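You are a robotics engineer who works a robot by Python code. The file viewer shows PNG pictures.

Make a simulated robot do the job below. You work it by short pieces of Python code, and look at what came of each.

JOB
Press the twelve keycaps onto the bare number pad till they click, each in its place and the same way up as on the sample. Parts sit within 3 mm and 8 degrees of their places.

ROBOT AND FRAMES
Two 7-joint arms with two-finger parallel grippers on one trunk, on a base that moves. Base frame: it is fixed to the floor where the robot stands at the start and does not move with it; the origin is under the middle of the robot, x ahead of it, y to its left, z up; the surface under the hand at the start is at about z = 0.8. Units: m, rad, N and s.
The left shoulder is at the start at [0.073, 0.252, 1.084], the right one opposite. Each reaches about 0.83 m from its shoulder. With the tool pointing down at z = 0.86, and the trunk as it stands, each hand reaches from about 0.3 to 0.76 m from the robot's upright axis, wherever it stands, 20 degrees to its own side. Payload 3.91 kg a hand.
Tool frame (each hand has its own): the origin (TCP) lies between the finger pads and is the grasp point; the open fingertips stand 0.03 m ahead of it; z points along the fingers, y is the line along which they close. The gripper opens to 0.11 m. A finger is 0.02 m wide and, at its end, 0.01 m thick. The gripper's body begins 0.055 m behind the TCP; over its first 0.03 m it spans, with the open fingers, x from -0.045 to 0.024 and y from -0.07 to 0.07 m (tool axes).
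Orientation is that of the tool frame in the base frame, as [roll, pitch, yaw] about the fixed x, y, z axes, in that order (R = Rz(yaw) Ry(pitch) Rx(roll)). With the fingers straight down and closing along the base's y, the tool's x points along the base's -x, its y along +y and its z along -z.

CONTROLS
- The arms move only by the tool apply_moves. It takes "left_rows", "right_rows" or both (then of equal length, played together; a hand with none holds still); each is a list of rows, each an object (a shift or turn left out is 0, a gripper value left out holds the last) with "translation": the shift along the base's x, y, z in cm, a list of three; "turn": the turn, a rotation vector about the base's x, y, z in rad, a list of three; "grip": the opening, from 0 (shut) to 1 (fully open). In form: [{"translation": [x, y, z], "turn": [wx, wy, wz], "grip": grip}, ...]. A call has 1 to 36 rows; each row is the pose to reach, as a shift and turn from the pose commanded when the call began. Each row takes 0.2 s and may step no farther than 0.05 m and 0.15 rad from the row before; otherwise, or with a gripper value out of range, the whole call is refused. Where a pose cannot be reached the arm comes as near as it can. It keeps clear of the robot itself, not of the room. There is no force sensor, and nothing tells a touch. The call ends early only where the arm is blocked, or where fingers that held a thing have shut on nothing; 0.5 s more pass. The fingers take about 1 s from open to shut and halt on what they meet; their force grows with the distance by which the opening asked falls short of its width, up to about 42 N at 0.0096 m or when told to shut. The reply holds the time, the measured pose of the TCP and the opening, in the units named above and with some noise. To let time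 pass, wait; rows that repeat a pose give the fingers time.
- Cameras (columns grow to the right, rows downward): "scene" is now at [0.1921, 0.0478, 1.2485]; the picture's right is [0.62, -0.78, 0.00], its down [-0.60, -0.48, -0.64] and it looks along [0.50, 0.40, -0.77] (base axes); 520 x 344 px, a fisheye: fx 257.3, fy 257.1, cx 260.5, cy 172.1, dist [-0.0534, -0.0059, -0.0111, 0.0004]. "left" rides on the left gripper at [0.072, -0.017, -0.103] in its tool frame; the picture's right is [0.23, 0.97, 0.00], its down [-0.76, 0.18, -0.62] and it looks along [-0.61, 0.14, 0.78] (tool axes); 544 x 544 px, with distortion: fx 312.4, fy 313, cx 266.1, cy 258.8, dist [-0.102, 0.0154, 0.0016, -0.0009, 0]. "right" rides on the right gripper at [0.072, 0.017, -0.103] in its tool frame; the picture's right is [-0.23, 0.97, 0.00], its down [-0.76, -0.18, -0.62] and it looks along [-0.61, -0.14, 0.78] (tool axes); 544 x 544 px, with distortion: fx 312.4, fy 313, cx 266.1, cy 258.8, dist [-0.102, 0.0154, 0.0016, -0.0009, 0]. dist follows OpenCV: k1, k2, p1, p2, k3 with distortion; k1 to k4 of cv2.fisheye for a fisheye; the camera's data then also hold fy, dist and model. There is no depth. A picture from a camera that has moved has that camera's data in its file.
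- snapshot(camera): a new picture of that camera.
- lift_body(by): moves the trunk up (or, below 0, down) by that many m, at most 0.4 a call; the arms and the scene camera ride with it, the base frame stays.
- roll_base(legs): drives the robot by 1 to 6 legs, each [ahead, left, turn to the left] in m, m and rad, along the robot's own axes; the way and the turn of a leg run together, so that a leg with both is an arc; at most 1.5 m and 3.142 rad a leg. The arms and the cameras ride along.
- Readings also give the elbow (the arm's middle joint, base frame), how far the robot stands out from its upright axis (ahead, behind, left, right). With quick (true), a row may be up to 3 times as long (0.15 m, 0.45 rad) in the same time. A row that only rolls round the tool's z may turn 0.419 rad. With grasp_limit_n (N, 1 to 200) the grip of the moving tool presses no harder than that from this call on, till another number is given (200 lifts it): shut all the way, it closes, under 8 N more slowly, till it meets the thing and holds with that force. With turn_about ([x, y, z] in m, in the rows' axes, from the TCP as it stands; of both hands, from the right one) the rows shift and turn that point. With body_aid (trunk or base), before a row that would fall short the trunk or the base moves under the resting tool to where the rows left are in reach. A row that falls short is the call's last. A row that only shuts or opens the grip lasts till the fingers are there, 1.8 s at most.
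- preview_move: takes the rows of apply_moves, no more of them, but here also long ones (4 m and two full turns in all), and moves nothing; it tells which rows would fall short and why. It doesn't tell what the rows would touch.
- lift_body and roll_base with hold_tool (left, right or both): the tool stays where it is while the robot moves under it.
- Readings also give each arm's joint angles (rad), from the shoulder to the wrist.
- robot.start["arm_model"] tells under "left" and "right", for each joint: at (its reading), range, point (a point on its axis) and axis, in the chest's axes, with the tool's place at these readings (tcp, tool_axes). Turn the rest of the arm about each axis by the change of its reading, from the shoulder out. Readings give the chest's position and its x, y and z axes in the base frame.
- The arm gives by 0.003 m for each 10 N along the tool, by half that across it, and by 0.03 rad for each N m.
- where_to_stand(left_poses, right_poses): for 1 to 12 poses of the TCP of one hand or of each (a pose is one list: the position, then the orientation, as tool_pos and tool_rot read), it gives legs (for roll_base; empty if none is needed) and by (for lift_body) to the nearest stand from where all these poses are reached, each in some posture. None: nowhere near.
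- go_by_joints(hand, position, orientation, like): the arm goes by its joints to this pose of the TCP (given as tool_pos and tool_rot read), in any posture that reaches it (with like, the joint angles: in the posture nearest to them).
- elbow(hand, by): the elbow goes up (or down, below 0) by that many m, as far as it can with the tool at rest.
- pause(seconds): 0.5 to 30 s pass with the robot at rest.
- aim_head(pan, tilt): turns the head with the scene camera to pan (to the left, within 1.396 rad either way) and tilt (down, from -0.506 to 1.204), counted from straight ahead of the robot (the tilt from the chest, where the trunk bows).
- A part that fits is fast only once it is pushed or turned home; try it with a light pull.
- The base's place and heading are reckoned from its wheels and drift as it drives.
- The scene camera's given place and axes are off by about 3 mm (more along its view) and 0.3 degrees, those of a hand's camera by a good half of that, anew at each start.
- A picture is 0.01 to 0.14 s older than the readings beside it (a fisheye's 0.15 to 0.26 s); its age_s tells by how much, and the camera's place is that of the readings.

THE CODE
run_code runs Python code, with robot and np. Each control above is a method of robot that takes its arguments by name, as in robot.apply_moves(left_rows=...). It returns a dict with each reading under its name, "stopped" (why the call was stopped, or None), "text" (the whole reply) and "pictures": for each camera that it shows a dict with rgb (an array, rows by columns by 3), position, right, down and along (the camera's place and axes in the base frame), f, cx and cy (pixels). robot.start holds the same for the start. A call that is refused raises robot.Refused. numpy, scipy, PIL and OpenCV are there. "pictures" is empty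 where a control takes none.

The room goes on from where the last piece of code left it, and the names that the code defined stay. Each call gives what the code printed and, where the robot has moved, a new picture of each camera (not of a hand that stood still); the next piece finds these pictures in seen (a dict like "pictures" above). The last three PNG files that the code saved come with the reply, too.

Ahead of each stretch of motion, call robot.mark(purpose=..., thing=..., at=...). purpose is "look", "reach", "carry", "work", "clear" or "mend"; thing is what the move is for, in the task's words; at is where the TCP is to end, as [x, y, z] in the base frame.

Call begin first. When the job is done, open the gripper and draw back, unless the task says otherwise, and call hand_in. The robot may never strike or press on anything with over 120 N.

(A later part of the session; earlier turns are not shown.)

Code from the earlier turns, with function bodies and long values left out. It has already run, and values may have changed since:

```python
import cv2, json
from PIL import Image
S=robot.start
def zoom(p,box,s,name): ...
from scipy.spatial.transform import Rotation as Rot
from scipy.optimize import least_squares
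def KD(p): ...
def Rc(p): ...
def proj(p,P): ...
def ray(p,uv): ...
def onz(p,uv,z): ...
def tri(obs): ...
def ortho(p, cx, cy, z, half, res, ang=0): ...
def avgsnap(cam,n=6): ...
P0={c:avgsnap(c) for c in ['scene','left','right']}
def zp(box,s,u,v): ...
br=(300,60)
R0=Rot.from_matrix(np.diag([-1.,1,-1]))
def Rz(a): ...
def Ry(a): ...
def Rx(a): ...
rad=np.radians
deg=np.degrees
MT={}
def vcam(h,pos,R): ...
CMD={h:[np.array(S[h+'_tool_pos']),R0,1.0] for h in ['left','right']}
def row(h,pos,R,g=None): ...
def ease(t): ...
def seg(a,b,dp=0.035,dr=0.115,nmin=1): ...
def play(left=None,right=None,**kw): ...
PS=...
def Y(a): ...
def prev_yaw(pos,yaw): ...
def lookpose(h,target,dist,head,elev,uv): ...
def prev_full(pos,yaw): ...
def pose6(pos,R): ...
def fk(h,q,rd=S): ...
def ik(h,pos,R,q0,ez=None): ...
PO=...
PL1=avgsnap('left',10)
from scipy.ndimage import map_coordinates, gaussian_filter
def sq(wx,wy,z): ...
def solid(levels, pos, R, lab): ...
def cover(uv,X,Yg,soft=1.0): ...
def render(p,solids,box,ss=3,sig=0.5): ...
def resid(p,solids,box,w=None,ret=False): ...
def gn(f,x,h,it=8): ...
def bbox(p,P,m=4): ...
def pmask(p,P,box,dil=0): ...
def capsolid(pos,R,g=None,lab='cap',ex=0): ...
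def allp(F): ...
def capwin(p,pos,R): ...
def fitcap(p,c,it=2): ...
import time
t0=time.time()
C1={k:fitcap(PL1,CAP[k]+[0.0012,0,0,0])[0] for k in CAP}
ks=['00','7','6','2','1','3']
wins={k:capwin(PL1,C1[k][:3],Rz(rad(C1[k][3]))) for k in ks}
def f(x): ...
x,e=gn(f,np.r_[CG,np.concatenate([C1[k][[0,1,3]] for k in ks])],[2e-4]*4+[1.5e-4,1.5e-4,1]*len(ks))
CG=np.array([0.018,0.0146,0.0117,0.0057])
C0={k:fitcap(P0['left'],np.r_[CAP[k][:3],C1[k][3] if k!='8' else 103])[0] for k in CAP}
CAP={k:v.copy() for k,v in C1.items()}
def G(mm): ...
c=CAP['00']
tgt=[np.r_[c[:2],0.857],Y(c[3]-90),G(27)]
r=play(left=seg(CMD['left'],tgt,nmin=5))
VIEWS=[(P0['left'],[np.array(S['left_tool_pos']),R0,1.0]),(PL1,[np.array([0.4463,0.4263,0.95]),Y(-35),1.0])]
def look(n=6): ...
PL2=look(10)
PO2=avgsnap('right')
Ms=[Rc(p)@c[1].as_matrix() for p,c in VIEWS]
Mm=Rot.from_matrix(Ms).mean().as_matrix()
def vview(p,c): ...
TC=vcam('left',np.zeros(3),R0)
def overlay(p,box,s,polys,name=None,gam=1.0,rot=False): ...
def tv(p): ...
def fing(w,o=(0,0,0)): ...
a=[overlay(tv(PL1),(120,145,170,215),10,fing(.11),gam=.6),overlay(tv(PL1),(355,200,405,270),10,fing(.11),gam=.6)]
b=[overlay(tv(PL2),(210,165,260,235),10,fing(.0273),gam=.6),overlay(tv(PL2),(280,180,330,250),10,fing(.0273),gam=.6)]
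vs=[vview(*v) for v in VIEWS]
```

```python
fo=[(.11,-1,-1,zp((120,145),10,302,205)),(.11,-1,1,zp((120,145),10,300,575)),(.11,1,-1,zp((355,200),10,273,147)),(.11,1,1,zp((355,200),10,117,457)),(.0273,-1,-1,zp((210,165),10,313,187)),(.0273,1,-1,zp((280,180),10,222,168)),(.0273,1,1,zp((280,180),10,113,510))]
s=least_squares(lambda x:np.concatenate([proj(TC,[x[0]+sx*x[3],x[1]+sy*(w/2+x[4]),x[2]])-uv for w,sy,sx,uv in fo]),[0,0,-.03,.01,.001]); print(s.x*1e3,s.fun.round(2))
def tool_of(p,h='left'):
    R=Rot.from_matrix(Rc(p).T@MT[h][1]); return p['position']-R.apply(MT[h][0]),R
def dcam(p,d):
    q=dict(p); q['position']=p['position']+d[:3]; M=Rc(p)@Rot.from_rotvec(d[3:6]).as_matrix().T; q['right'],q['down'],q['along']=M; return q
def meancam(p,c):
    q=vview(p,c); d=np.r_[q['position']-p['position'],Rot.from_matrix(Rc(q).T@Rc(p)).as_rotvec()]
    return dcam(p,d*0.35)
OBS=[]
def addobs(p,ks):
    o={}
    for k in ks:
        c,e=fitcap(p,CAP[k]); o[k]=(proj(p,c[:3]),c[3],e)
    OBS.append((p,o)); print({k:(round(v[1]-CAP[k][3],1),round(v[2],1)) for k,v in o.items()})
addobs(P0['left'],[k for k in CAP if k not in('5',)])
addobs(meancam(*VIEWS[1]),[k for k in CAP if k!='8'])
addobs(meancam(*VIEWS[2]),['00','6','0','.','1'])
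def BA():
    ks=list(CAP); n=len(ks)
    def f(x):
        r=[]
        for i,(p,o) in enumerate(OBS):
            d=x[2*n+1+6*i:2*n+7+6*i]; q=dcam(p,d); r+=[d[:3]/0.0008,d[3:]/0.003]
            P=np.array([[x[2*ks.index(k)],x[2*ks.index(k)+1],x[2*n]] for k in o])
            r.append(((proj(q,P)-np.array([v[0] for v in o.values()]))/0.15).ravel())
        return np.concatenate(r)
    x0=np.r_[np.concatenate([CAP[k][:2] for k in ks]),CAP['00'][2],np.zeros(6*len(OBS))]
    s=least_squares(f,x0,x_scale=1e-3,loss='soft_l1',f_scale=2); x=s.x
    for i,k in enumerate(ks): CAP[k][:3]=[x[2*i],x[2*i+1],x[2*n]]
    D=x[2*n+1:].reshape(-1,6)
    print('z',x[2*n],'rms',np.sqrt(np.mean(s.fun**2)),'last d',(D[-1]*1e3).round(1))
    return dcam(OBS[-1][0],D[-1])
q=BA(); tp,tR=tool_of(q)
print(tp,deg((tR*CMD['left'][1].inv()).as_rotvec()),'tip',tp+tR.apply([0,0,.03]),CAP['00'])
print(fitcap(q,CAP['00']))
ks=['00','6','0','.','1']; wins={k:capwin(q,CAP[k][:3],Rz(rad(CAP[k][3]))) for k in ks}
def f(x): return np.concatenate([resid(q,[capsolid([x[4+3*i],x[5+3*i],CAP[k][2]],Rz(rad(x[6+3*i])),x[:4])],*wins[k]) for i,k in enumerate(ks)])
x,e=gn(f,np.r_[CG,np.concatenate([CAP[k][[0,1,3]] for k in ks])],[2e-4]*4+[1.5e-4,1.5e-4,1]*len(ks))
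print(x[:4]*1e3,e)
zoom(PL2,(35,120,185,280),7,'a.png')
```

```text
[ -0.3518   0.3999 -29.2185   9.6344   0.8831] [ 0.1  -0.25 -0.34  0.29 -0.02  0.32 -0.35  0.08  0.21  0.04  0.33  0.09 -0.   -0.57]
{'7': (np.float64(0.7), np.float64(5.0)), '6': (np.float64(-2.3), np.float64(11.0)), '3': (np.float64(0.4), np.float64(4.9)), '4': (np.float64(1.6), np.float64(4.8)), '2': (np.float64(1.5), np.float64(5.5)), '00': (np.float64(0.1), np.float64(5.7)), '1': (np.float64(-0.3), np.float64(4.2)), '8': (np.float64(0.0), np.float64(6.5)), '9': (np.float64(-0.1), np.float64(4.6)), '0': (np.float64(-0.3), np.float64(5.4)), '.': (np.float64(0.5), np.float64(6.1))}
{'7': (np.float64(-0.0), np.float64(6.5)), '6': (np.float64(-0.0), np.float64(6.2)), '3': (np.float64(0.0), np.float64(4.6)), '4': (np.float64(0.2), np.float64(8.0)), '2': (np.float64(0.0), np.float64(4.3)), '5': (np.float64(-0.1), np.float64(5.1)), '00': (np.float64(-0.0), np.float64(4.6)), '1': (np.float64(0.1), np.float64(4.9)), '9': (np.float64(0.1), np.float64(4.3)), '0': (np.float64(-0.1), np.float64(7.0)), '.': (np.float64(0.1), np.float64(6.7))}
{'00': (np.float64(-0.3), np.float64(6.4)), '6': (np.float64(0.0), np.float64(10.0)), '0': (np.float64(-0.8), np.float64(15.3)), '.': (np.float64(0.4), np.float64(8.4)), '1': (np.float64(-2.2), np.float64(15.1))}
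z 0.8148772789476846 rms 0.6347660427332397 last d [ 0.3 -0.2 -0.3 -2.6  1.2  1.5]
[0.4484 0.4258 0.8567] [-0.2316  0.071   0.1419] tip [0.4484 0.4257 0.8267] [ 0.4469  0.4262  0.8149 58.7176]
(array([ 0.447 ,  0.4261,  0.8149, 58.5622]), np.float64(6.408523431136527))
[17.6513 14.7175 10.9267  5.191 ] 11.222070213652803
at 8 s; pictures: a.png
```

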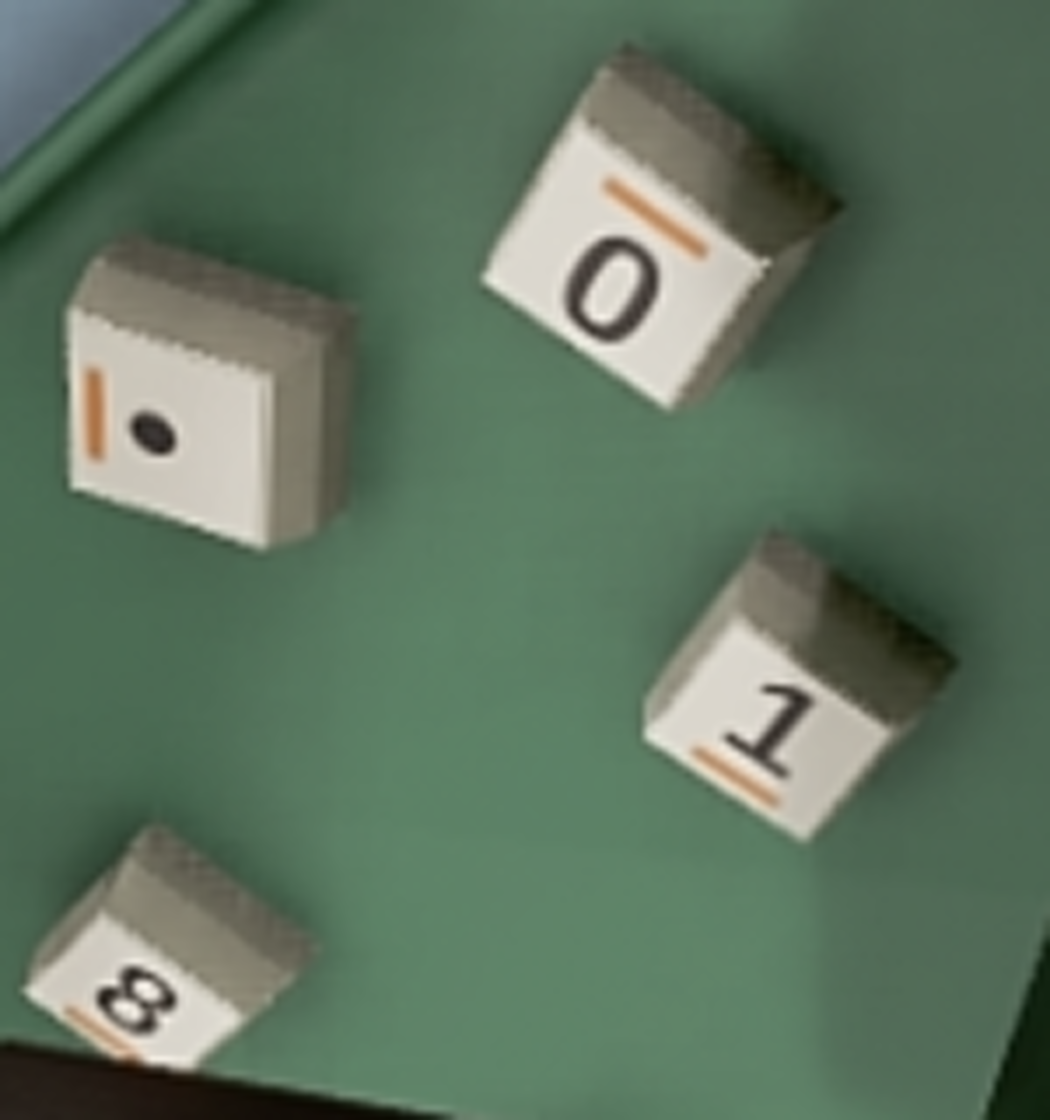

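```python
CG=np.array([0.0178,0.0147,0.011,0.005]); Q2=q
st_PO={(3,2):(571,255),(3,1):(677,282),(3,0):(774,305),(2,1):(597,344),(2,0):(692,364),(2,2):(491,324),(1,1):(522,401),(1,0):(617,416),(1,2):(419,384),(0,1):(455,453),(0,0):(547,467),(0,2):(354,440)}
st_R0={(3,0):(458,276),(3,1):(373,322),(3,2):(291,367),(2,0):(487,356),(2,1):(404,400),(2,2):(322,442),(1,0):(512,432),(1,1):(431,474),(1,2):(352,514),(0,0):(537,506),(0,2):(379,584)}
st_PS={(0,2):(495,138),(0,1):(659,127),(0,0):(820,116)}
kp_PO={(2.5+.5+.387,3.387):(443,222),(2-.387,3.387):(303,352),(1.387,3.387):(287,366),(-.387,3.387):(186,474),(-.387,2.613):(272,486)}
kp_PS={(-.387,3.387):(273,248),(-.387,2.613):(400,233),(-.613,3.387):(274,287),(-1.387,3.387):(274,408),(-1.387,-.387):(845,362)}
kp_R0={(3.387,3.387):(168,403),(3.387,2.613):(228,372),(1.613,3.387):(232,541),(1.613,2.613):(295,510)}
sets=[(PO,(180,120),6,st_PO,kp_PO),(P0['right'],br,5,st_R0,kp_R0),(PS,(250,0),5,st_PS,kp_PS)]
def f(x):
    r=[]; R=Rz(x[3])
    for i,(p,b,s_,st,kp) in enumerate(sets):
        d=x[6+6*i:12+6*i]; q=dcam(p,d); r+=[d[:3]/.001,d[3:]/.003]
        for dd,h in((st,0),(kp,x[5])):
            for (a,c),uv in dd.items(): r.append((proj(q,x[:3]+R.apply([(1-a)*x[4],(1-c)*x[4],h]))-zp(b,s_,*uv))/.4)
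    return np.concatenate(r)
s=least_squares(f,np.r_[.572,.15,.82,.3,.019,.007,np.zeros(18)],x_scale=1e-3); xp=s.x
print(xp[:3],deg(xp[3]),xp[4:6]*1e3,np.sqrt(np.mean(s.fun**2)),(xp[6:]*1e3).round(1))
# pad frame: origin on top of the stem of key 5
PG=dict(pitch=xp[4],ktop=xp[5],sh=0.005,sw=0.005,stw=0.0036,sc=0.0012,hh=0.005,hw=0.014,ph=0.010,x0=-0.058,x1=0.058,y0=-0.054,y1=0.035)
def slot(r,c,g=None): g=g or PG; return np.array([(1-r)*g['pitch'],(1-c)*g['pitch'],0])
def padsolids(p,pos,R,g=None,caps={}):
    g=g or PG; pos=np.array(pos); A=[];B=[]
    for r_ in range(-1,4):
        for c in range(4):
            o=pos+R.apply(slot(r_,c,g))
            if c<3 or r_<0: B.append(solid([(g['hw'],g['hw'],-g['sh']-g['hh']),(g['hw'],g['hw'],-g['sh'])],o,R,'h'))
            if r_<0: A.append((o,capsolid(o+R.apply([0,0,g['ktop']]),R,lab='k')))
            elif c<3:
                if (r_,c) in caps: A.append((o,capsolid(o+R.apply([0,0,caps[(r_,c)]]),R,lab='w')))
                else: A.append((o,solid([(g['sw'],g['sw'],-g['sh']),(g['sw'],g['sw'],-g['sc']),(g['stw'],g['stw'],0)],o,R,'s')))
    for r_ in(.5,2.5):
        o=pos+R.apply(slot(r_,3,g)); 
        cl=R.inv().apply(p['position']-o)
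        oo=p['position'] if cl[1]<g['pitch']/2 else o+10*(o-p['position'])
        A.append((oo,capsolid(o+R.apply([0,0,g['ktop']]),R,lab='k',ex=g['pitch'])))
        B.append(solid([(g['hw']+g['pitch'],g['hw'],-g['sh']-g['hh']),(g['hw']+g['pitch'],g['hw'],-g['sh'])],o,R,'h'))
    A.sort(key=lambda a:np.linalg.norm(a[0]-p['position'])); B.sort(key=lambda F:np.linalg.norm(F[-1][0].mean(0)-p['position']))
    z=-g['sh']-g['hh']; wx=g['x1']-g['x0'];wy=g['y1']-g['y0']
    pl=solid([(wx,wy,z-g['ph']),(wx,wy,z)],pos+R.apply([(g['x0']+g['x1'])/2,(g['y0']+g['y1'])/2,0]),R,'p')
    return [a[1] for a in A]+B+[pl]
qs=[dcam(s_[0],xp[6+6*i:12+6*i]) for i,s_ in enumerate(sets)]
PAD=[xp[:3].copy(),Rz(xp[3])]
def cmp(p,sol,box,s,w=None):
    a=p['rgb'][box[1]:box[3],box[0]:box[2]]; b=resid(p,sol,box,w,True)
    return cv2.resize(np.hstack([a,b]),None,fx=s,fy=s,interpolation=cv2.INTER_CUBIC)
t0=time.time()
for q,n in zip(qs,'abc'):
    sol=padsolids(q,*PAD); box=bbox(q,np.vstack([allp(F) for F in sol])) if n!='c' else (275,0,445,95)
    Image.fromarray(cmp(q,sol,box,5)).save(n+'.png')
print(time.time()-t0)
```

```text
[0.5709 0.148  0.8274] 17.89158976626042 [19.0459  5.8966] 0.7441922646462413 [ 1.   0.2 -0.3 -1.6  3.  -0.   0.1 -0.2  1.1  2.  -1.6 -0.1 -1.1 -0.  -0.8 -0.2  2.1 -1.2]
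0.7626006603240967
at 8 s; pictures: a.png, b.png, c.png
```

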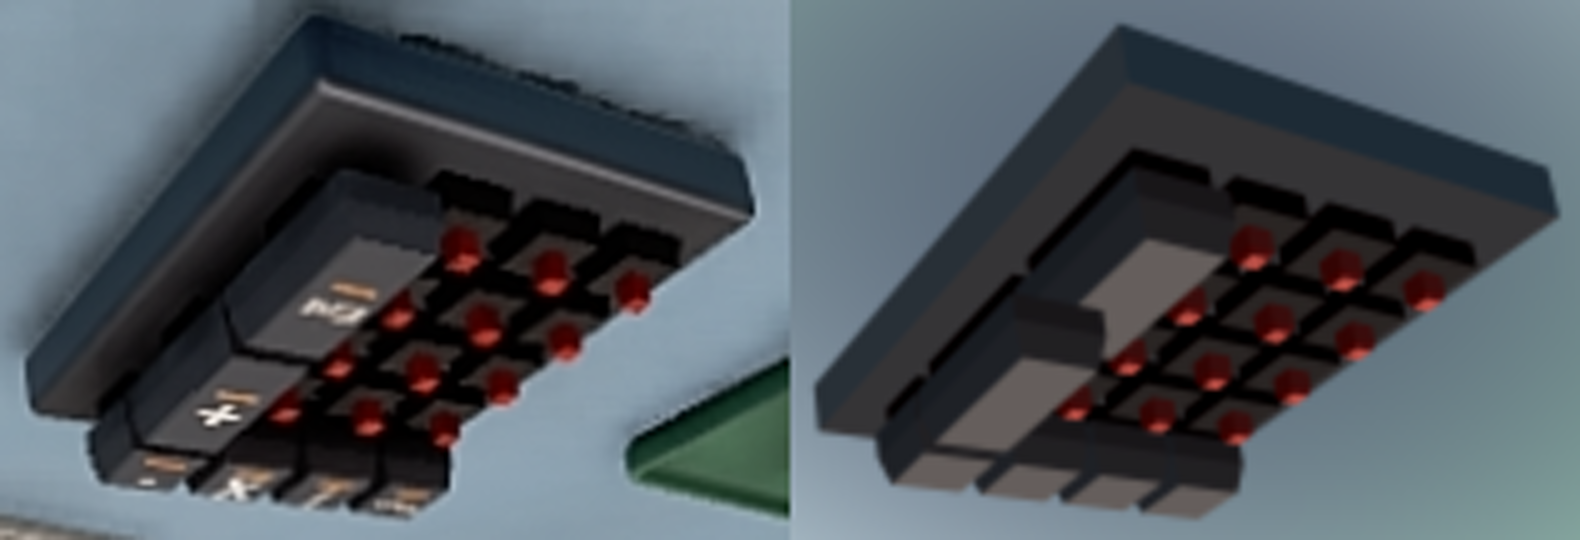

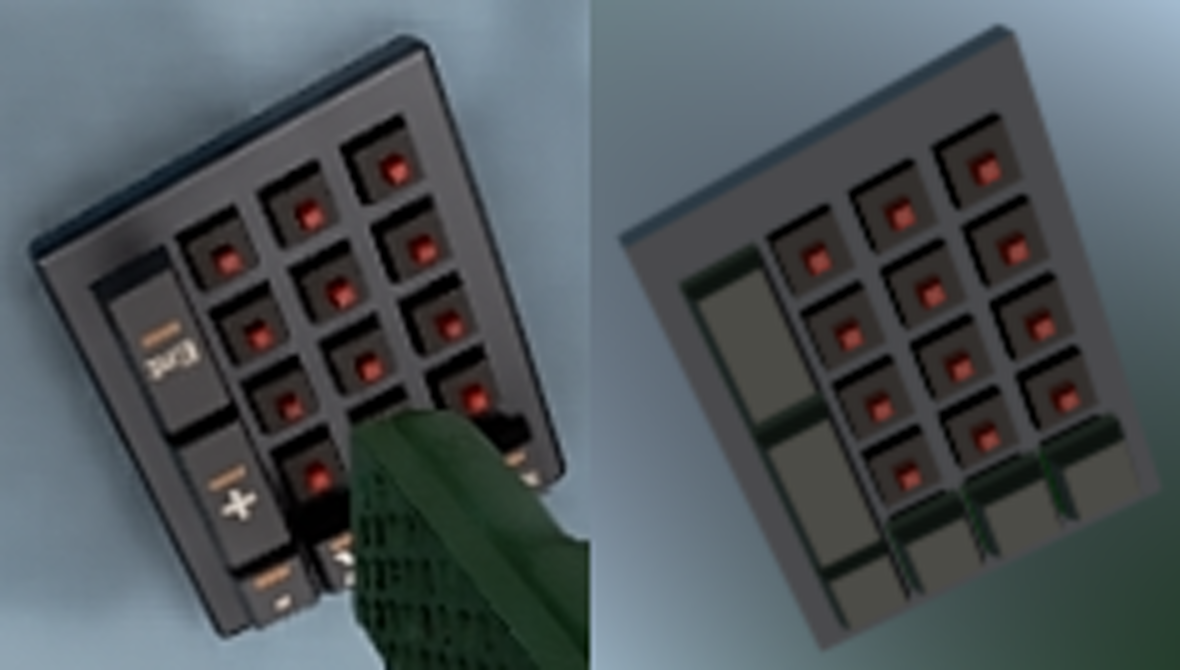

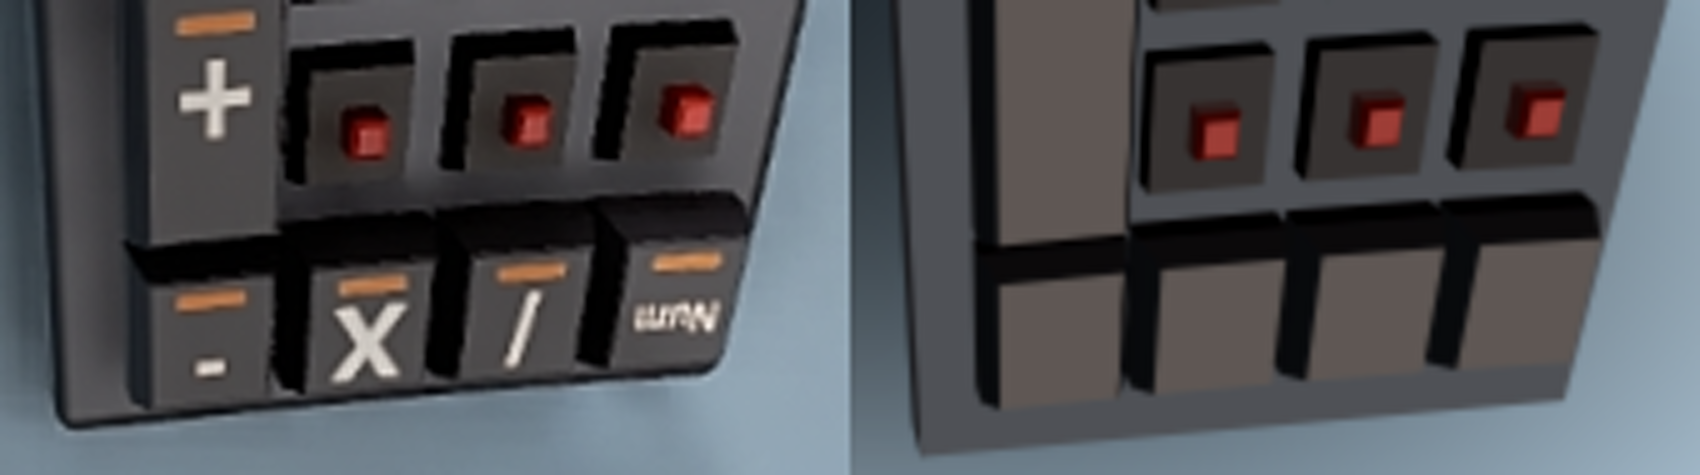

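```python
TIP=np.array([0.0002,0.0004,0.0295])
def cmd_for(q,pt_tool,goal,Rgoal=None):
    # commanded pose that brings the tool point to goal, given the seen camera pose q
    tp,tR=tool_of(q); cp,cR,_=CMD['left']
    now=tp+tR.apply(pt_tool); Rn=cR if Rgoal is None else Rgoal*tR.inv()*cR
    return cp+cR.apply(pt_tool)+(np.array(goal)-now)-Rn.apply(pt_tool),Rn
c=CAP['00']; pos,Rn=cmd_for(Q2,TIP,c[:3]-[0,0,0.004]); print(pos)
robot.mark(purpose='reach',thing='keycap 00',at=list(pos))
path=seg(CMD['left'],[pos,Rn,G(27)],nmin=3)+[[pos,Rn,0.0]]
r=play(left=path,grasp_limit_n=14)
PL3=look(8)
zoom(PL3,(200,160,330,260),9,'a.png')
```

```text
[0.4461 0.4259 0.8407]
left t=11.2 cmd [0.4461 0.4259 0.8407] meas-cmd mm [-0.1 -1.3  5.5] rot deg [-0.15  0.16  0.08] w 0.0
STOPPED stopped in row 4 (left hand): the held thing left the tool; the commanded pose is now the measured one time_s: 11.2
left_tool_pos: [0.446, 0.4246, 0.8462]
left_tool_rot: [-3.138, -0.001, 2.597]
left_gripper_width: 0.0
left_joint angles: [1.319, 1.274, -0.792, 1.93, 1.382, -1.653, 0.019]
left_elbow: [0.1727, 0.5619, 1.0145]
right_tool_pos: [0.4962, 0.0248, 0.9215]
right_tool_rot: [3.138, 0.688, -2.043]
right_gripper_width: 0.1101
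right_joint angles: [1.99, 0.496, -1.484, 1.963, -1.922, 1.0, -2.712]
right_elbow: [0.3786, -0.3857, 1.0499]
left joints allow a turn about the tool's z of: [2.967, -2.967]
trunk travel left (down, up): [-0.348, 0.167]
robot x, y, heading: [-0.0028, 0.0047, -0.001]
stands out: [0.566, 0.307, 0.638, 0.445]
chest position: [0.0562, -0.0, 1.0946]
chest axes: [[0.8581, 0.0, -0.5134], [0.0, 1.0, 0.0], [0.5134, 0.0, 0.8581]]
head pan, tilt: [0.675, 0.883]
stopped in row 4 (left hand): the held thing left the tool; the commanded pose is now the measured one
cam in cmd tool [  70.727   -17.0768 -108.3245]
at 11 s; pictures: scene, left, a.png
```

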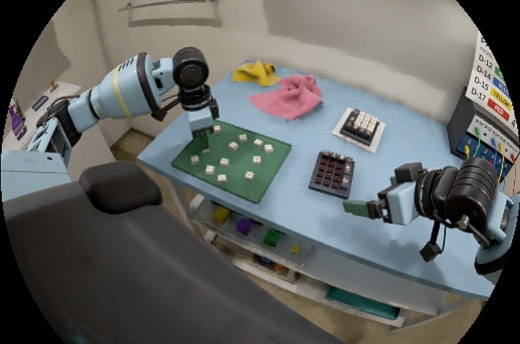

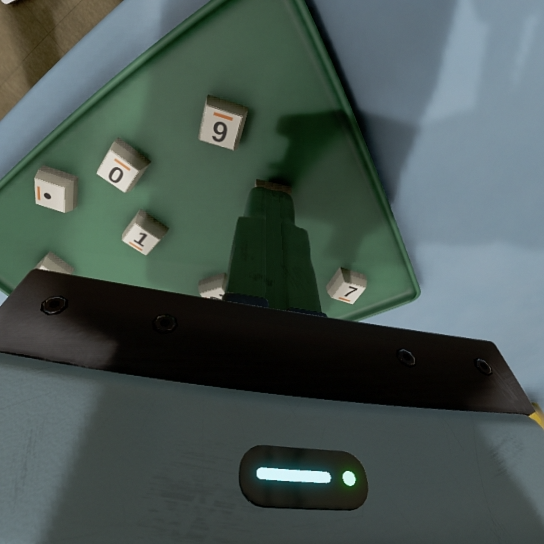

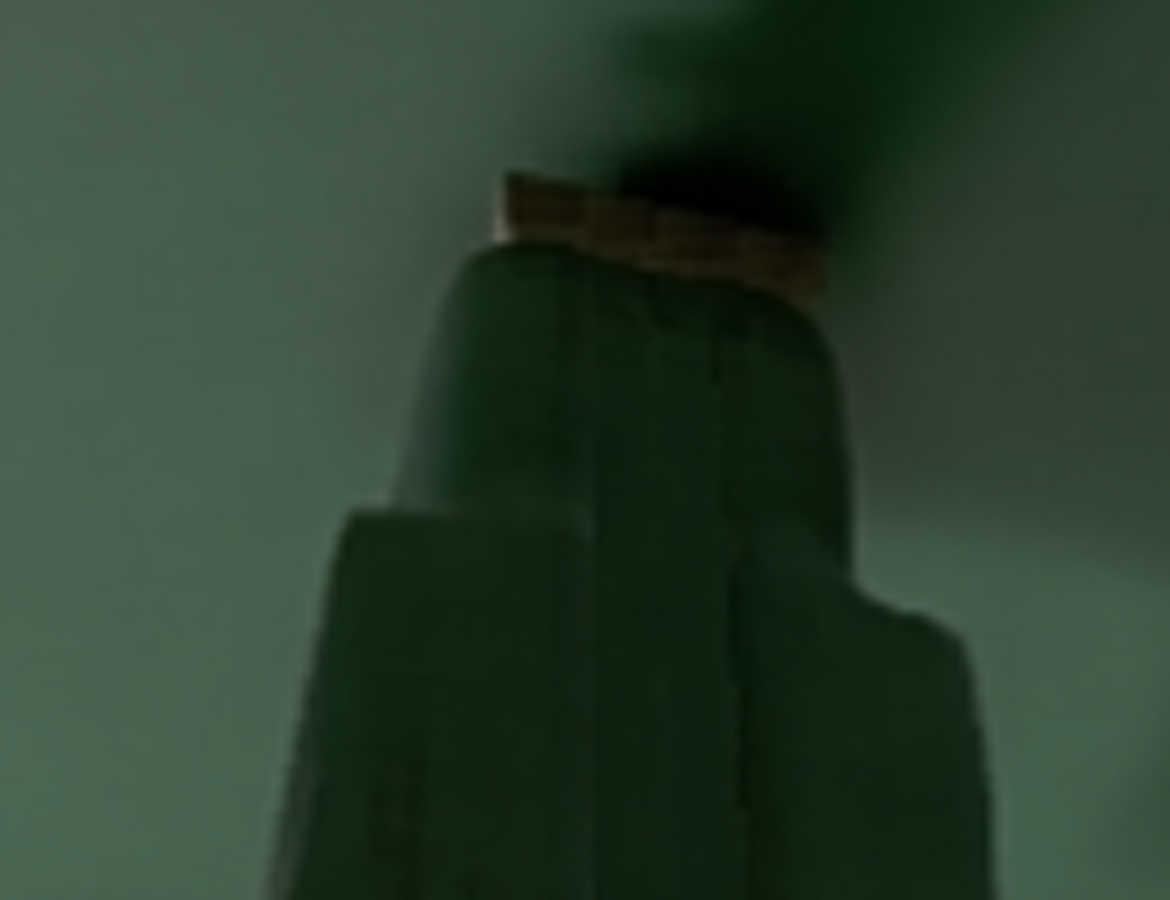

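```python
CMD['left']=[np.array([0.4461,0.4256,0.846]),CMD['left'][1],0.0]
VIEWS[-1]=(PL3,list(CMD['left']))
def edges_of(p,F):
    E={}
    for P,l in F:
        n=np.cross(P[1]-P[0],P[2]-P[1]); v=p['position']-P[0]
        if np.dot(n,v)>0:
            for i in range(len(P)):
                a,b=P[i-1],P[i]; key=tuple(sorted([tuple(a.round(6)),tuple(b.round(6))])); E[key]=(a,b)
    return list(E.values())
def edgemeas(p,P,T,rng=2.0,sign=0):
    # P: points, T: tangents (3d) -> image normal, measured point, strength
    u=proj(p,P); t=proj(p,P+T*1e-4)-u; t/=np.linalg.norm(t,axis=1)[:,None]; n=np.c_[-t[:,1],t[:,0]]
    s=np.arange(-rng-.5,rng+.51,.125)
    im=p.setdefault('_f',[gaussian_filter(p['rgb'][...,c].astype(float),0.3) for c in range(3)])
    prof=0
    for dt in(-.7,0,.7):
        g=u[:,None]+n[:,None]*s[None,:,None]+t[:,None]*dt
        prof=prof+np.stack([cv2.remap(c.astype(np.float32),g[...,0].astype(np.float32),g[...,1].astype(np.float32),cv2.INTER_CUBIC) for c in im],-1)/3
    d=np.linalg.norm(prof[:,8:]-prof[:,:-8],axis=2); ss=s[4:-4]; i=d.argmax(1); mx=d.max(1)
    w=np.clip(d-0.55*mx[:,None],0,None)*(np.abs(ss[None]-ss[i][:,None])<1.3)
    o=(w*ss).sum(1)/(w.sum(1)+1e-9); mx=mx*((i>0)&(i<len(ss)-1))
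    return n,u+n*o[:,None],mx
def sample(E,n=9,m=0.15):
    P=np.vstack([a+(b-a)*np.linspace(m,1-m,n)[:,None] for a,b in E]); T=np.vstack([np.tile((b-a)/np.linalg.norm(b-a),(n,1)) for a,b in E]); return P,T
def fittop(p,c):
    p={k:v for k,v in p.items() if k!='_f'}
    x=np.r_[c[0],c[1],rad(c[3]),1.0]; Q=sq(CG[1],CG[1],0); P,T=sample([(Q[i-1],Q[i]) for i in range(4)],11)
    W=lambda x:Rz(x[2]).apply(P*x[3])+[x[0],x[1],c[2]]
    for rng in(2.5,1.5,1.25):
        n,m,s_=edgemeas(p,W(x),Rz(x[2]).apply(T),rng); w=np.clip(s_/25,0,1)
        s=least_squares(lambda x:((proj(p,W(x))-m)*n).sum(1)*w,x,loss='soft_l1',f_scale=.3,x_scale=[1e-3,1e-3,.1,.1]); x=s.x
    return np.array([x[0],x[1],c[2],deg(x[2])]),x[3]*CG[1]*1e3,np.sqrt(np.mean(s.fun**2))
def addobs(p,ks,verbose=True):
    o={}; t=[]
    for k in ks:
        c0,e=fitcap(p,CAP[k],1); c,w,e=fittop(p,c0); t.append(f"{k}:d{np.linalg.norm(c[:2]-c0[:2])*1e3:.2f} a{c[3]-CAP[k][3]:.1f} w{w:.2f} e{e:.2f}")
        if e<0.45 and abs(w-14.75)<.6: o[k]=(proj(p,c[:3]),c[3],e)
    OBS.append((p,o))
    if verbose: print(' | '.join(t))
OBS=[]
addobs(P0['left'],[k for k in CAP if k not in('5',)])
addobs(meancam(*VIEWS[1]),[k for k in CAP if k!='8'])
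addobs(meancam(*VIEWS[2]),['00','6','0','.','1']); q2=BA()
addobs(PL3,['7','6','0','.','1'])
q=BA(); 
for q_ in(q2,q):
    tp,tR=tool_of(q_); print(tp,'tip',tp+tR.apply(TIP),CAP['00'])
c=CAP['00']
overlay(q,(220,160,320,240),11,[P for P,l in capsolid(c[:3],Rz(rad(c[3])))],'a.png',gam=.55)
PO3=avgsnap('right',10)
a=overlay(PO2,(420,130,520,210),7,[],rot=True);b=overlay(PO3,(420,130,520,210),7,[],rot=True)
Image.fromarray(np.hstack([a,b])).save('b.png')
```

```text
7:d0.18 a0.2 w15.10 e0.14 | 6:d0.07 a-0.2 w14.93 e0.06 | 3:d0.30 a-0.8 w15.21 e0.12 | 4:d0.17 a0.8 w15.05 e0.07 | 2:d0.41 a1.3 w15.21 e0.14 | 00:d0.12 a-0.4 w14.79 e0.06 | 1:d0.04 a-0.3 w14.79 e0.10 | 8:d0.10 a-0.4 w14.83 e0.12 | 9:d0.14 a0.3 w15.06 e0.06 | 0:d0.12 a-0.6 w14.84 e0.08 | .:d0.18 a-0.0 w14.77 e0.13
7:d0.05 a0.1 w14.77 e0.09 | 6:d0.22 a-0.6 w14.91 e0.29 | 3:d0.12 a0.0 w14.71 e0.12 | 4:d0.09 a0.5 w14.91 e0.12 | 2:d0.01 a-0.3 w14.61 e0.07 | 5:d0.25 a0.2 w15.16 e0.14 | 00:d0.05 a0.2 w14.63 e0.10 | 1:d0.01 a0.4 w14.62 e0.12 | 9:d0.04 a-0.0 w14.63 e0.06 | 0:d0.17 a0.1 w14.94 e0.16 | .:d0.09 a0.1 w14.93 e0.13
00:d0.07 a-0.2 w14.68 e0.16 | 6:d0.33 a-0.1 w14.90 e0.41 | 0:d0.25 a-0.2 w15.02 e0.28 | .:d0.27 a-0.5 w15.04 e0.15 | 1:d0.06 a-0.5 w14.65 e0.22
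z 0.8151176483584194 rms 0.5491331094434785 last d [ 0.4  0.1 -0.1 -4.8  1.1  0.4]
7:d0.28 a0.2 w15.09 e0.20 | 6:d0.35 a0.6 w14.88 e0.41 | 0:d0.32 a-0.1 w15.14 e0.30 | .:d0.17 a0.4 w15.07 e0.16 | 1:d0.10 a-0.8 w14.85 e0.24
z 0.8158826790204247 rms 0.5368180189807733 last d [-0.5  0.5 -0.5  0.   1.2  0.3]
[0.4485 0.4258 0.857 ] tip [0.4485 0.4261 0.8275] [ 0.4471  0.4258  0.8159 58.7176]
[0.4466 0.4251 0.8456] tip [0.4467 0.4254 0.8161] [ 0.4471  0.4258  0.8159 58.7176]
at 11 s; pictures: a.png, b.png
```

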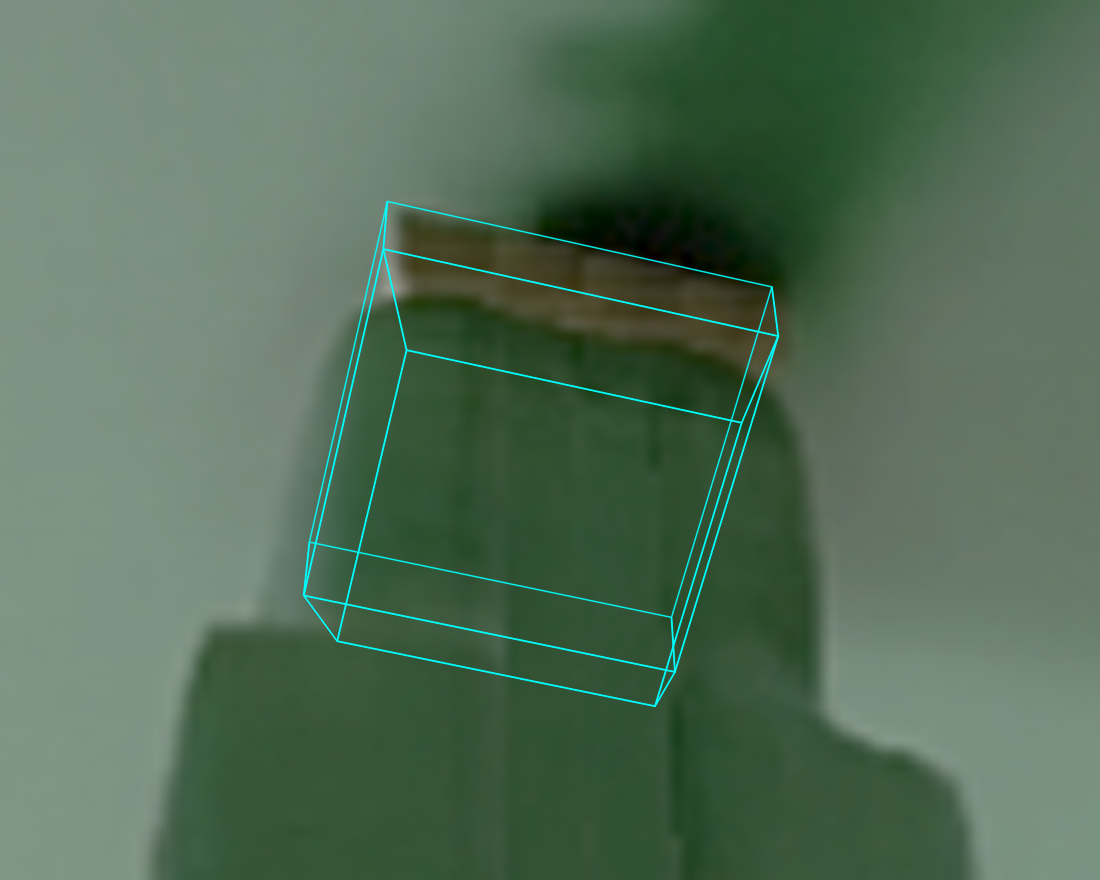

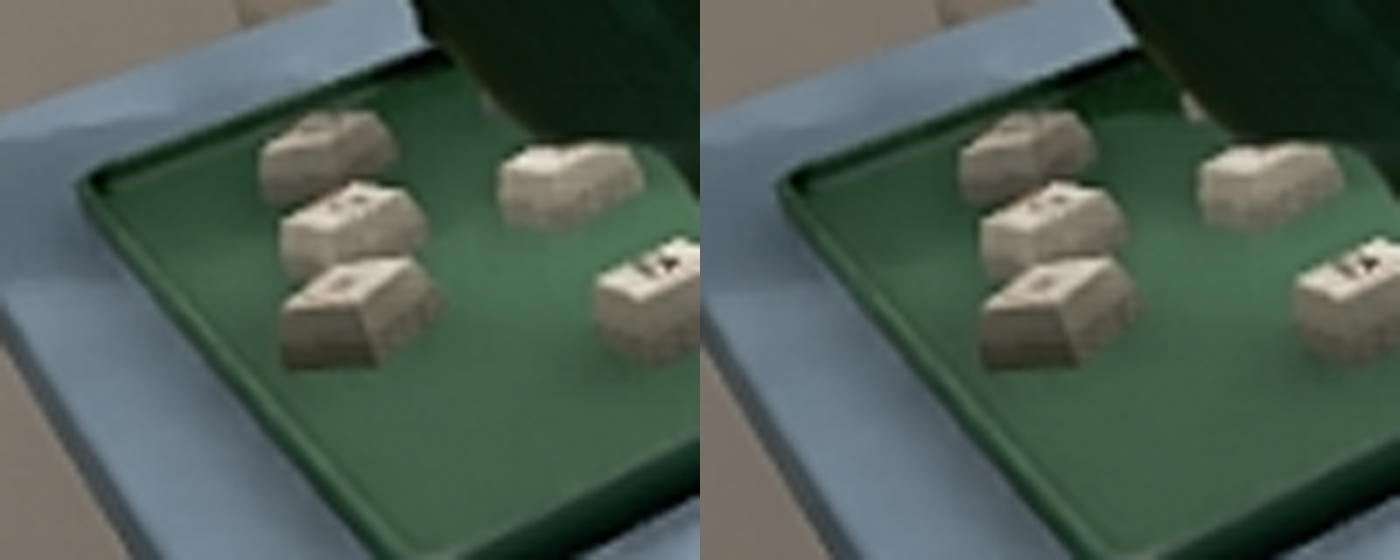

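```python
CMD['left'][0]=np.array([0.4462,0.4253,0.8457])
cp,Rn,_=CMD['left']
pos=cp+[0.0008,0.0006,-0.0052]
robot.mark(purpose='mend',thing='keycap 00',at=list(pos))
path=[[cp+[0,0,0.002],Rn,0.0],[cp+[0.0004,0.0003,0.003],Rn,G(24)],[cp+[0.0008,0.0006,0.003],Rn,G(24)],[cp+[0.0008,0.0006,0.001],Rn,G(24)],[pos+[0,0,0.002],Rn,G(24)],[pos,Rn,G(24)]]
r=play(left=path)
PL4=look(8)
addobs(meancam(*VIEWS[-1]),['00','6','0','.','1']); OBS[-1][1].pop('00',None)
q=BA(); tp,tR=tool_of(q); c,w,e=fittop(q,fitcap(q,CAP['00'])[0]); print('tip',tp+tR.apply(TIP),c,w,e)
overlay(q,(200,160,330,260),9,[P for P,l in capsolid(c[:3],Rz(rad(c[3])))],'a.png',gam=.6)
```

```text
left t=12.6 cmd [0.447  0.4259 0.8405] meas-cmd mm [ 1.  -0.7 -1.1] rot deg [-0.15  0.16  0.19] w 0.024
cam in cmd tool [  71.2102  -17.992  -103.5   ]
00:d0.09 a-0.3 w14.45 e0.23 | 6:d0.36 a0.0 w14.77 e0.43 | 0:d0.28 a0.0 w15.03 e0.20 | .:d0.20 a-0.4 w14.95 e0.17 | 1:d0.42 a-1.8 w14.72 e0.30
z 0.8158812713184463 rms 0.5308199770500927 last d [ 0.7  0.6  0.1 -0.4 -0.2  1.5]
tip [0.4478 0.4259 0.8115] [ 0.4476  0.4259  0.8159 58.463 ] 14.463296288199754 0.22970795543696082
at 13 s; pictures: scene, left, a.png
```

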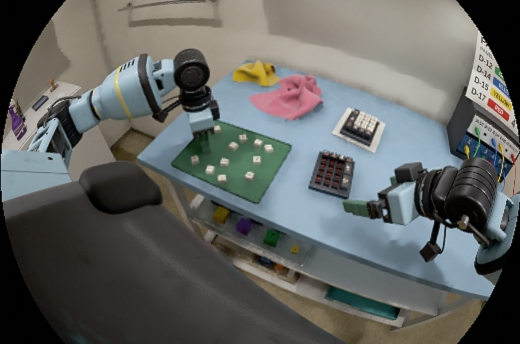

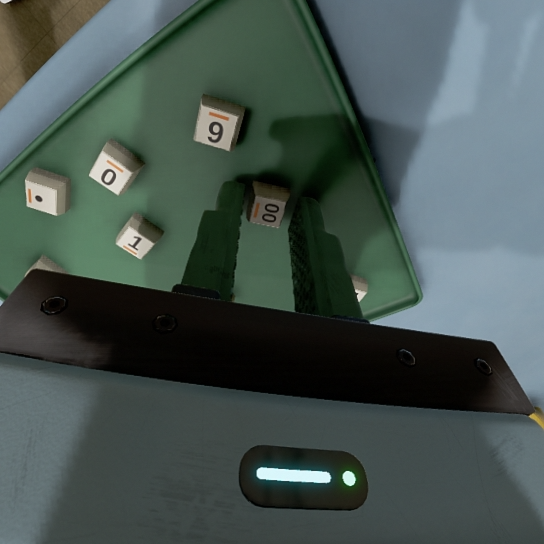

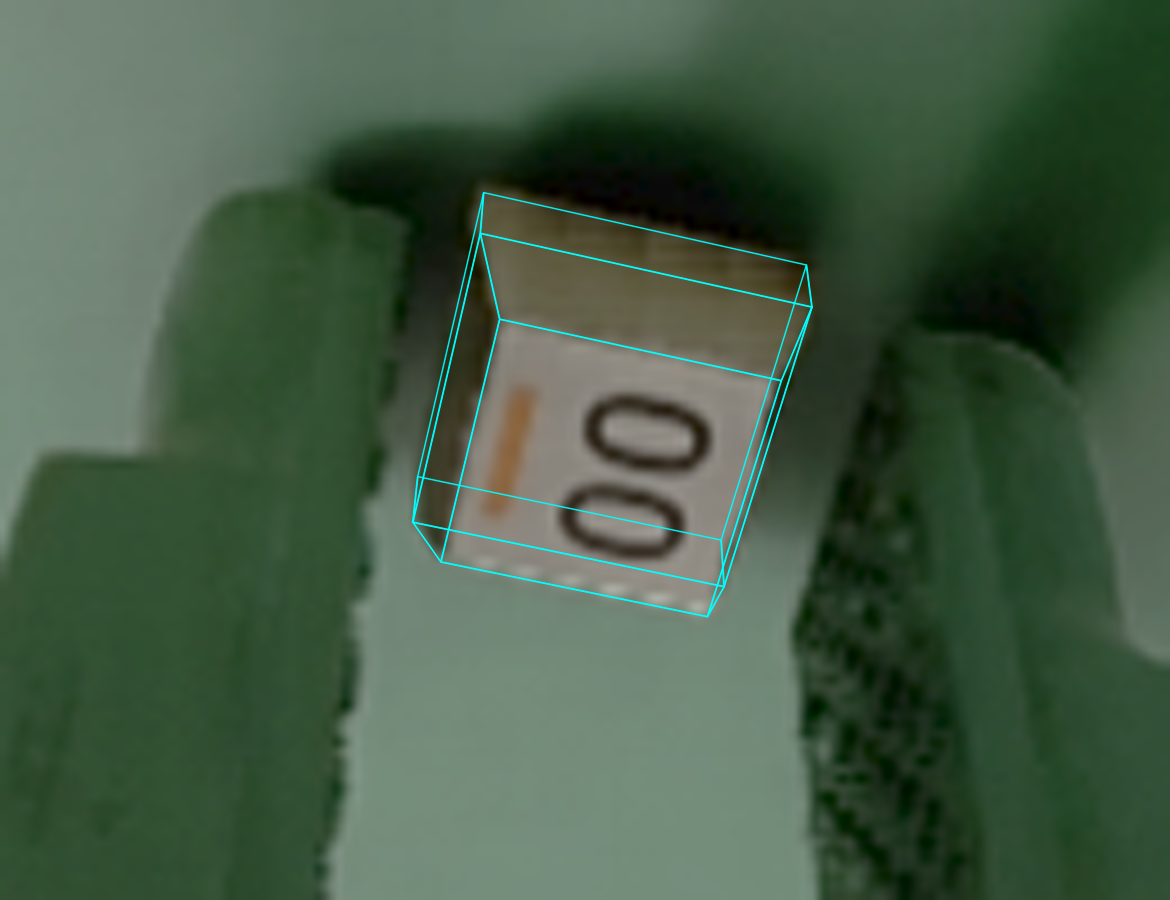

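```python
cp,Rn,_=CMD['left']
r=play(left=[[cp,Rn,G(14)]],grasp_limit_n=3); print(r['text'])
PL5=look(8)
addobs(meancam(*VIEWS[-1]),['00','6','0','.','1']); OBS[-1][1].pop('00',None)
q=BA(); tp,tR=tool_of(q); c,w,e=fittop(q,fitcap(q,CAP['00'])[0]); print('tip',tp+tR.apply(TIP),c,w,e)
overlay(q,(200,160,330,260),9,[P for P,l in capsolid(c[:3],Rz(rad(c[3])))][-1:],'a.png',gam=.6)
```

```text
left t=13.6 cmd [0.447  0.4259 0.8405] meas-cmd mm [1.6 0.  0. ] rot deg [-0.21  0.06  0.19] w 0.0158
time_s: 13.6
left_tool_pos: [0.4486, 0.4259, 0.8405]
left_tool_rot: [-3.138, 0.001, 2.599]
left_gripper_width: 0.0158
left_joint angles: [1.314, 1.269, -0.794, 1.922, 1.375, -1.648, 0.014]
left_elbow: [0.1747, 0.5626, 1.0109]
right_tool_pos: [0.496, 0.0246, 0.9216]
right_tool_rot: [3.138, 0.688, -2.043]
right_gripper_width: 0.1101
right_joint angles: [1.99, 0.496, -1.484, 1.963, -1.922, 1.0, -2.712]
right_elbow: [0.3786, -0.3857, 1.0499]
left joints allow a turn about the tool's z of: [2.967, -2.967]
trunk travel left (down, up): [-0.348, 0.167]
robot x, y, heading: [-0.0028, 0.0047, -0.001]
stands out: [0.566, 0.307, 0.637, 0.445]
chest position: [0.0559, -0.0002, 1.0946]
chest axes: [[0.8583, 0.0001, -0.5132], [0.0, 1.0, 0.0002], [0.5132, -0.0002, 0.8583]]
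head pan, tilt: [0.675, 0.883]
cam in cmd tool [  70.5146  -16.6333 -103.8   ]
00:d0.32 a0.7 w14.17 e0.29 | 6:d0.21 a-0.4 w14.61 e0.43 | 0:d0.23 a0.4 w14.89 e0.20 | .:d0.14 a0.2 w14.81 e0.19 | 1:d0.06 a-1.1 w14.64 e0.33
z 0.8154701177052511 rms 0.5129866904347726 last d [-0.1  0.   0.7 -1.2  0.2 -0.1]
tip [0.4481 0.4255 0.8124] [ 0.4475  0.4257  0.8155 59.5117] 14.292462551048464 0.2850304965900778
at 14 s; pictures: scene, left, a.png
```

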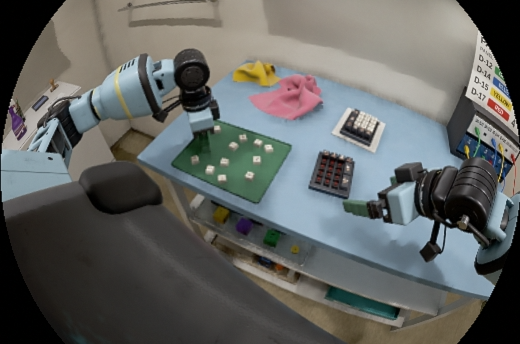

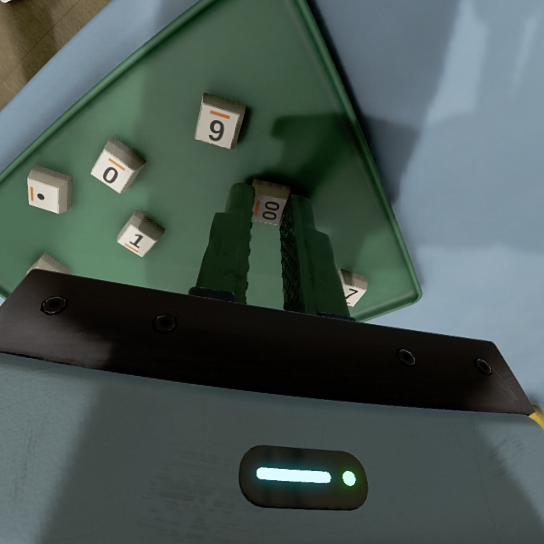

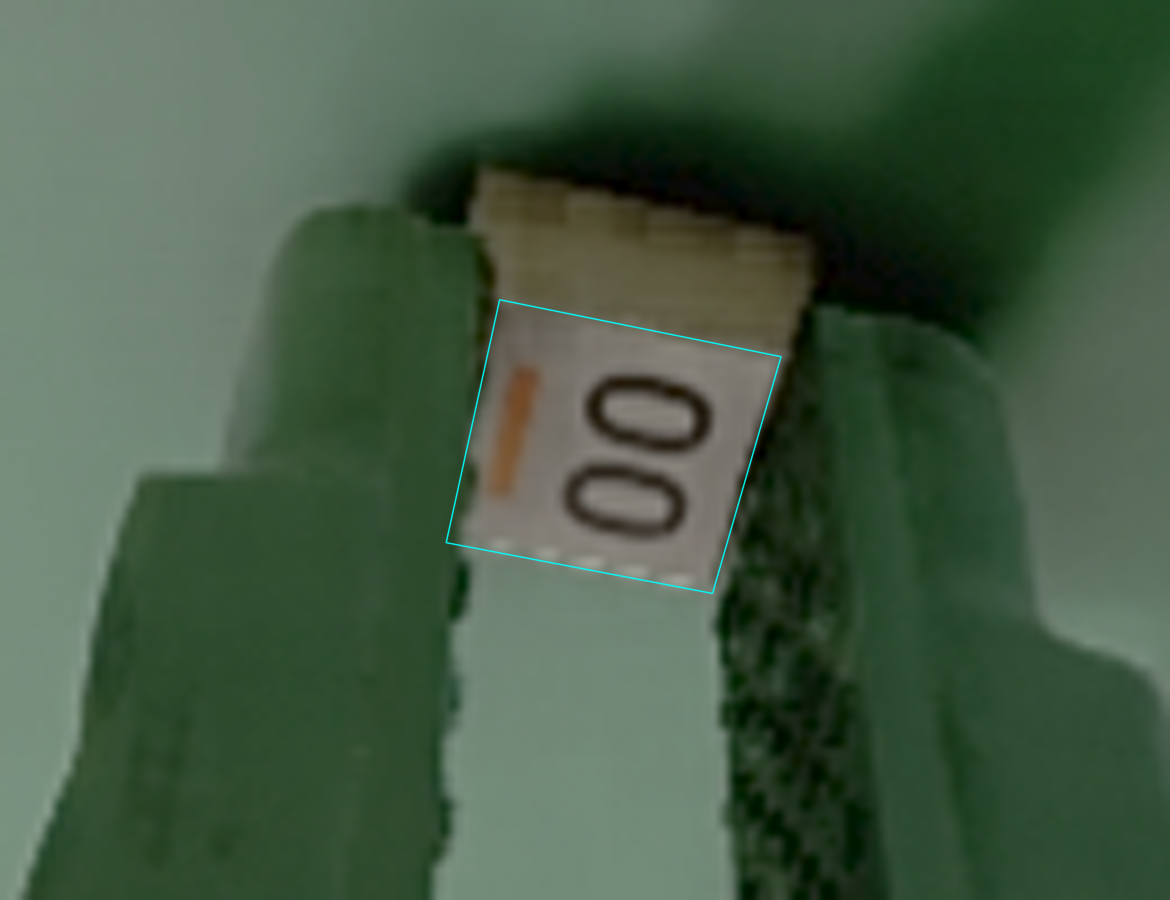

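```python
cp,Rn,g=CMD['left']
robot.mark(purpose='carry',thing='keycap 00',at=list(cp+[0,0,0.008]))
r=play(left=[[cp+[0,0,z],Rn,g] for z in(0.002,0.005,0.008)])
PL6=look(8)
overlay(PL6,(200,160,330,260),9,[],'a.png',gam=.6)
```

```text
left t=14.5 cmd [0.447  0.4259 0.8485] meas-cmd mm [-1.   0.2 -1.3] rot deg [-0.15  0.16  0.19] w 0.014
cam in cmd tool [  73.3878  -14.9857 -101.9   ]
at 15 s; pictures: scene, left, a.png
```

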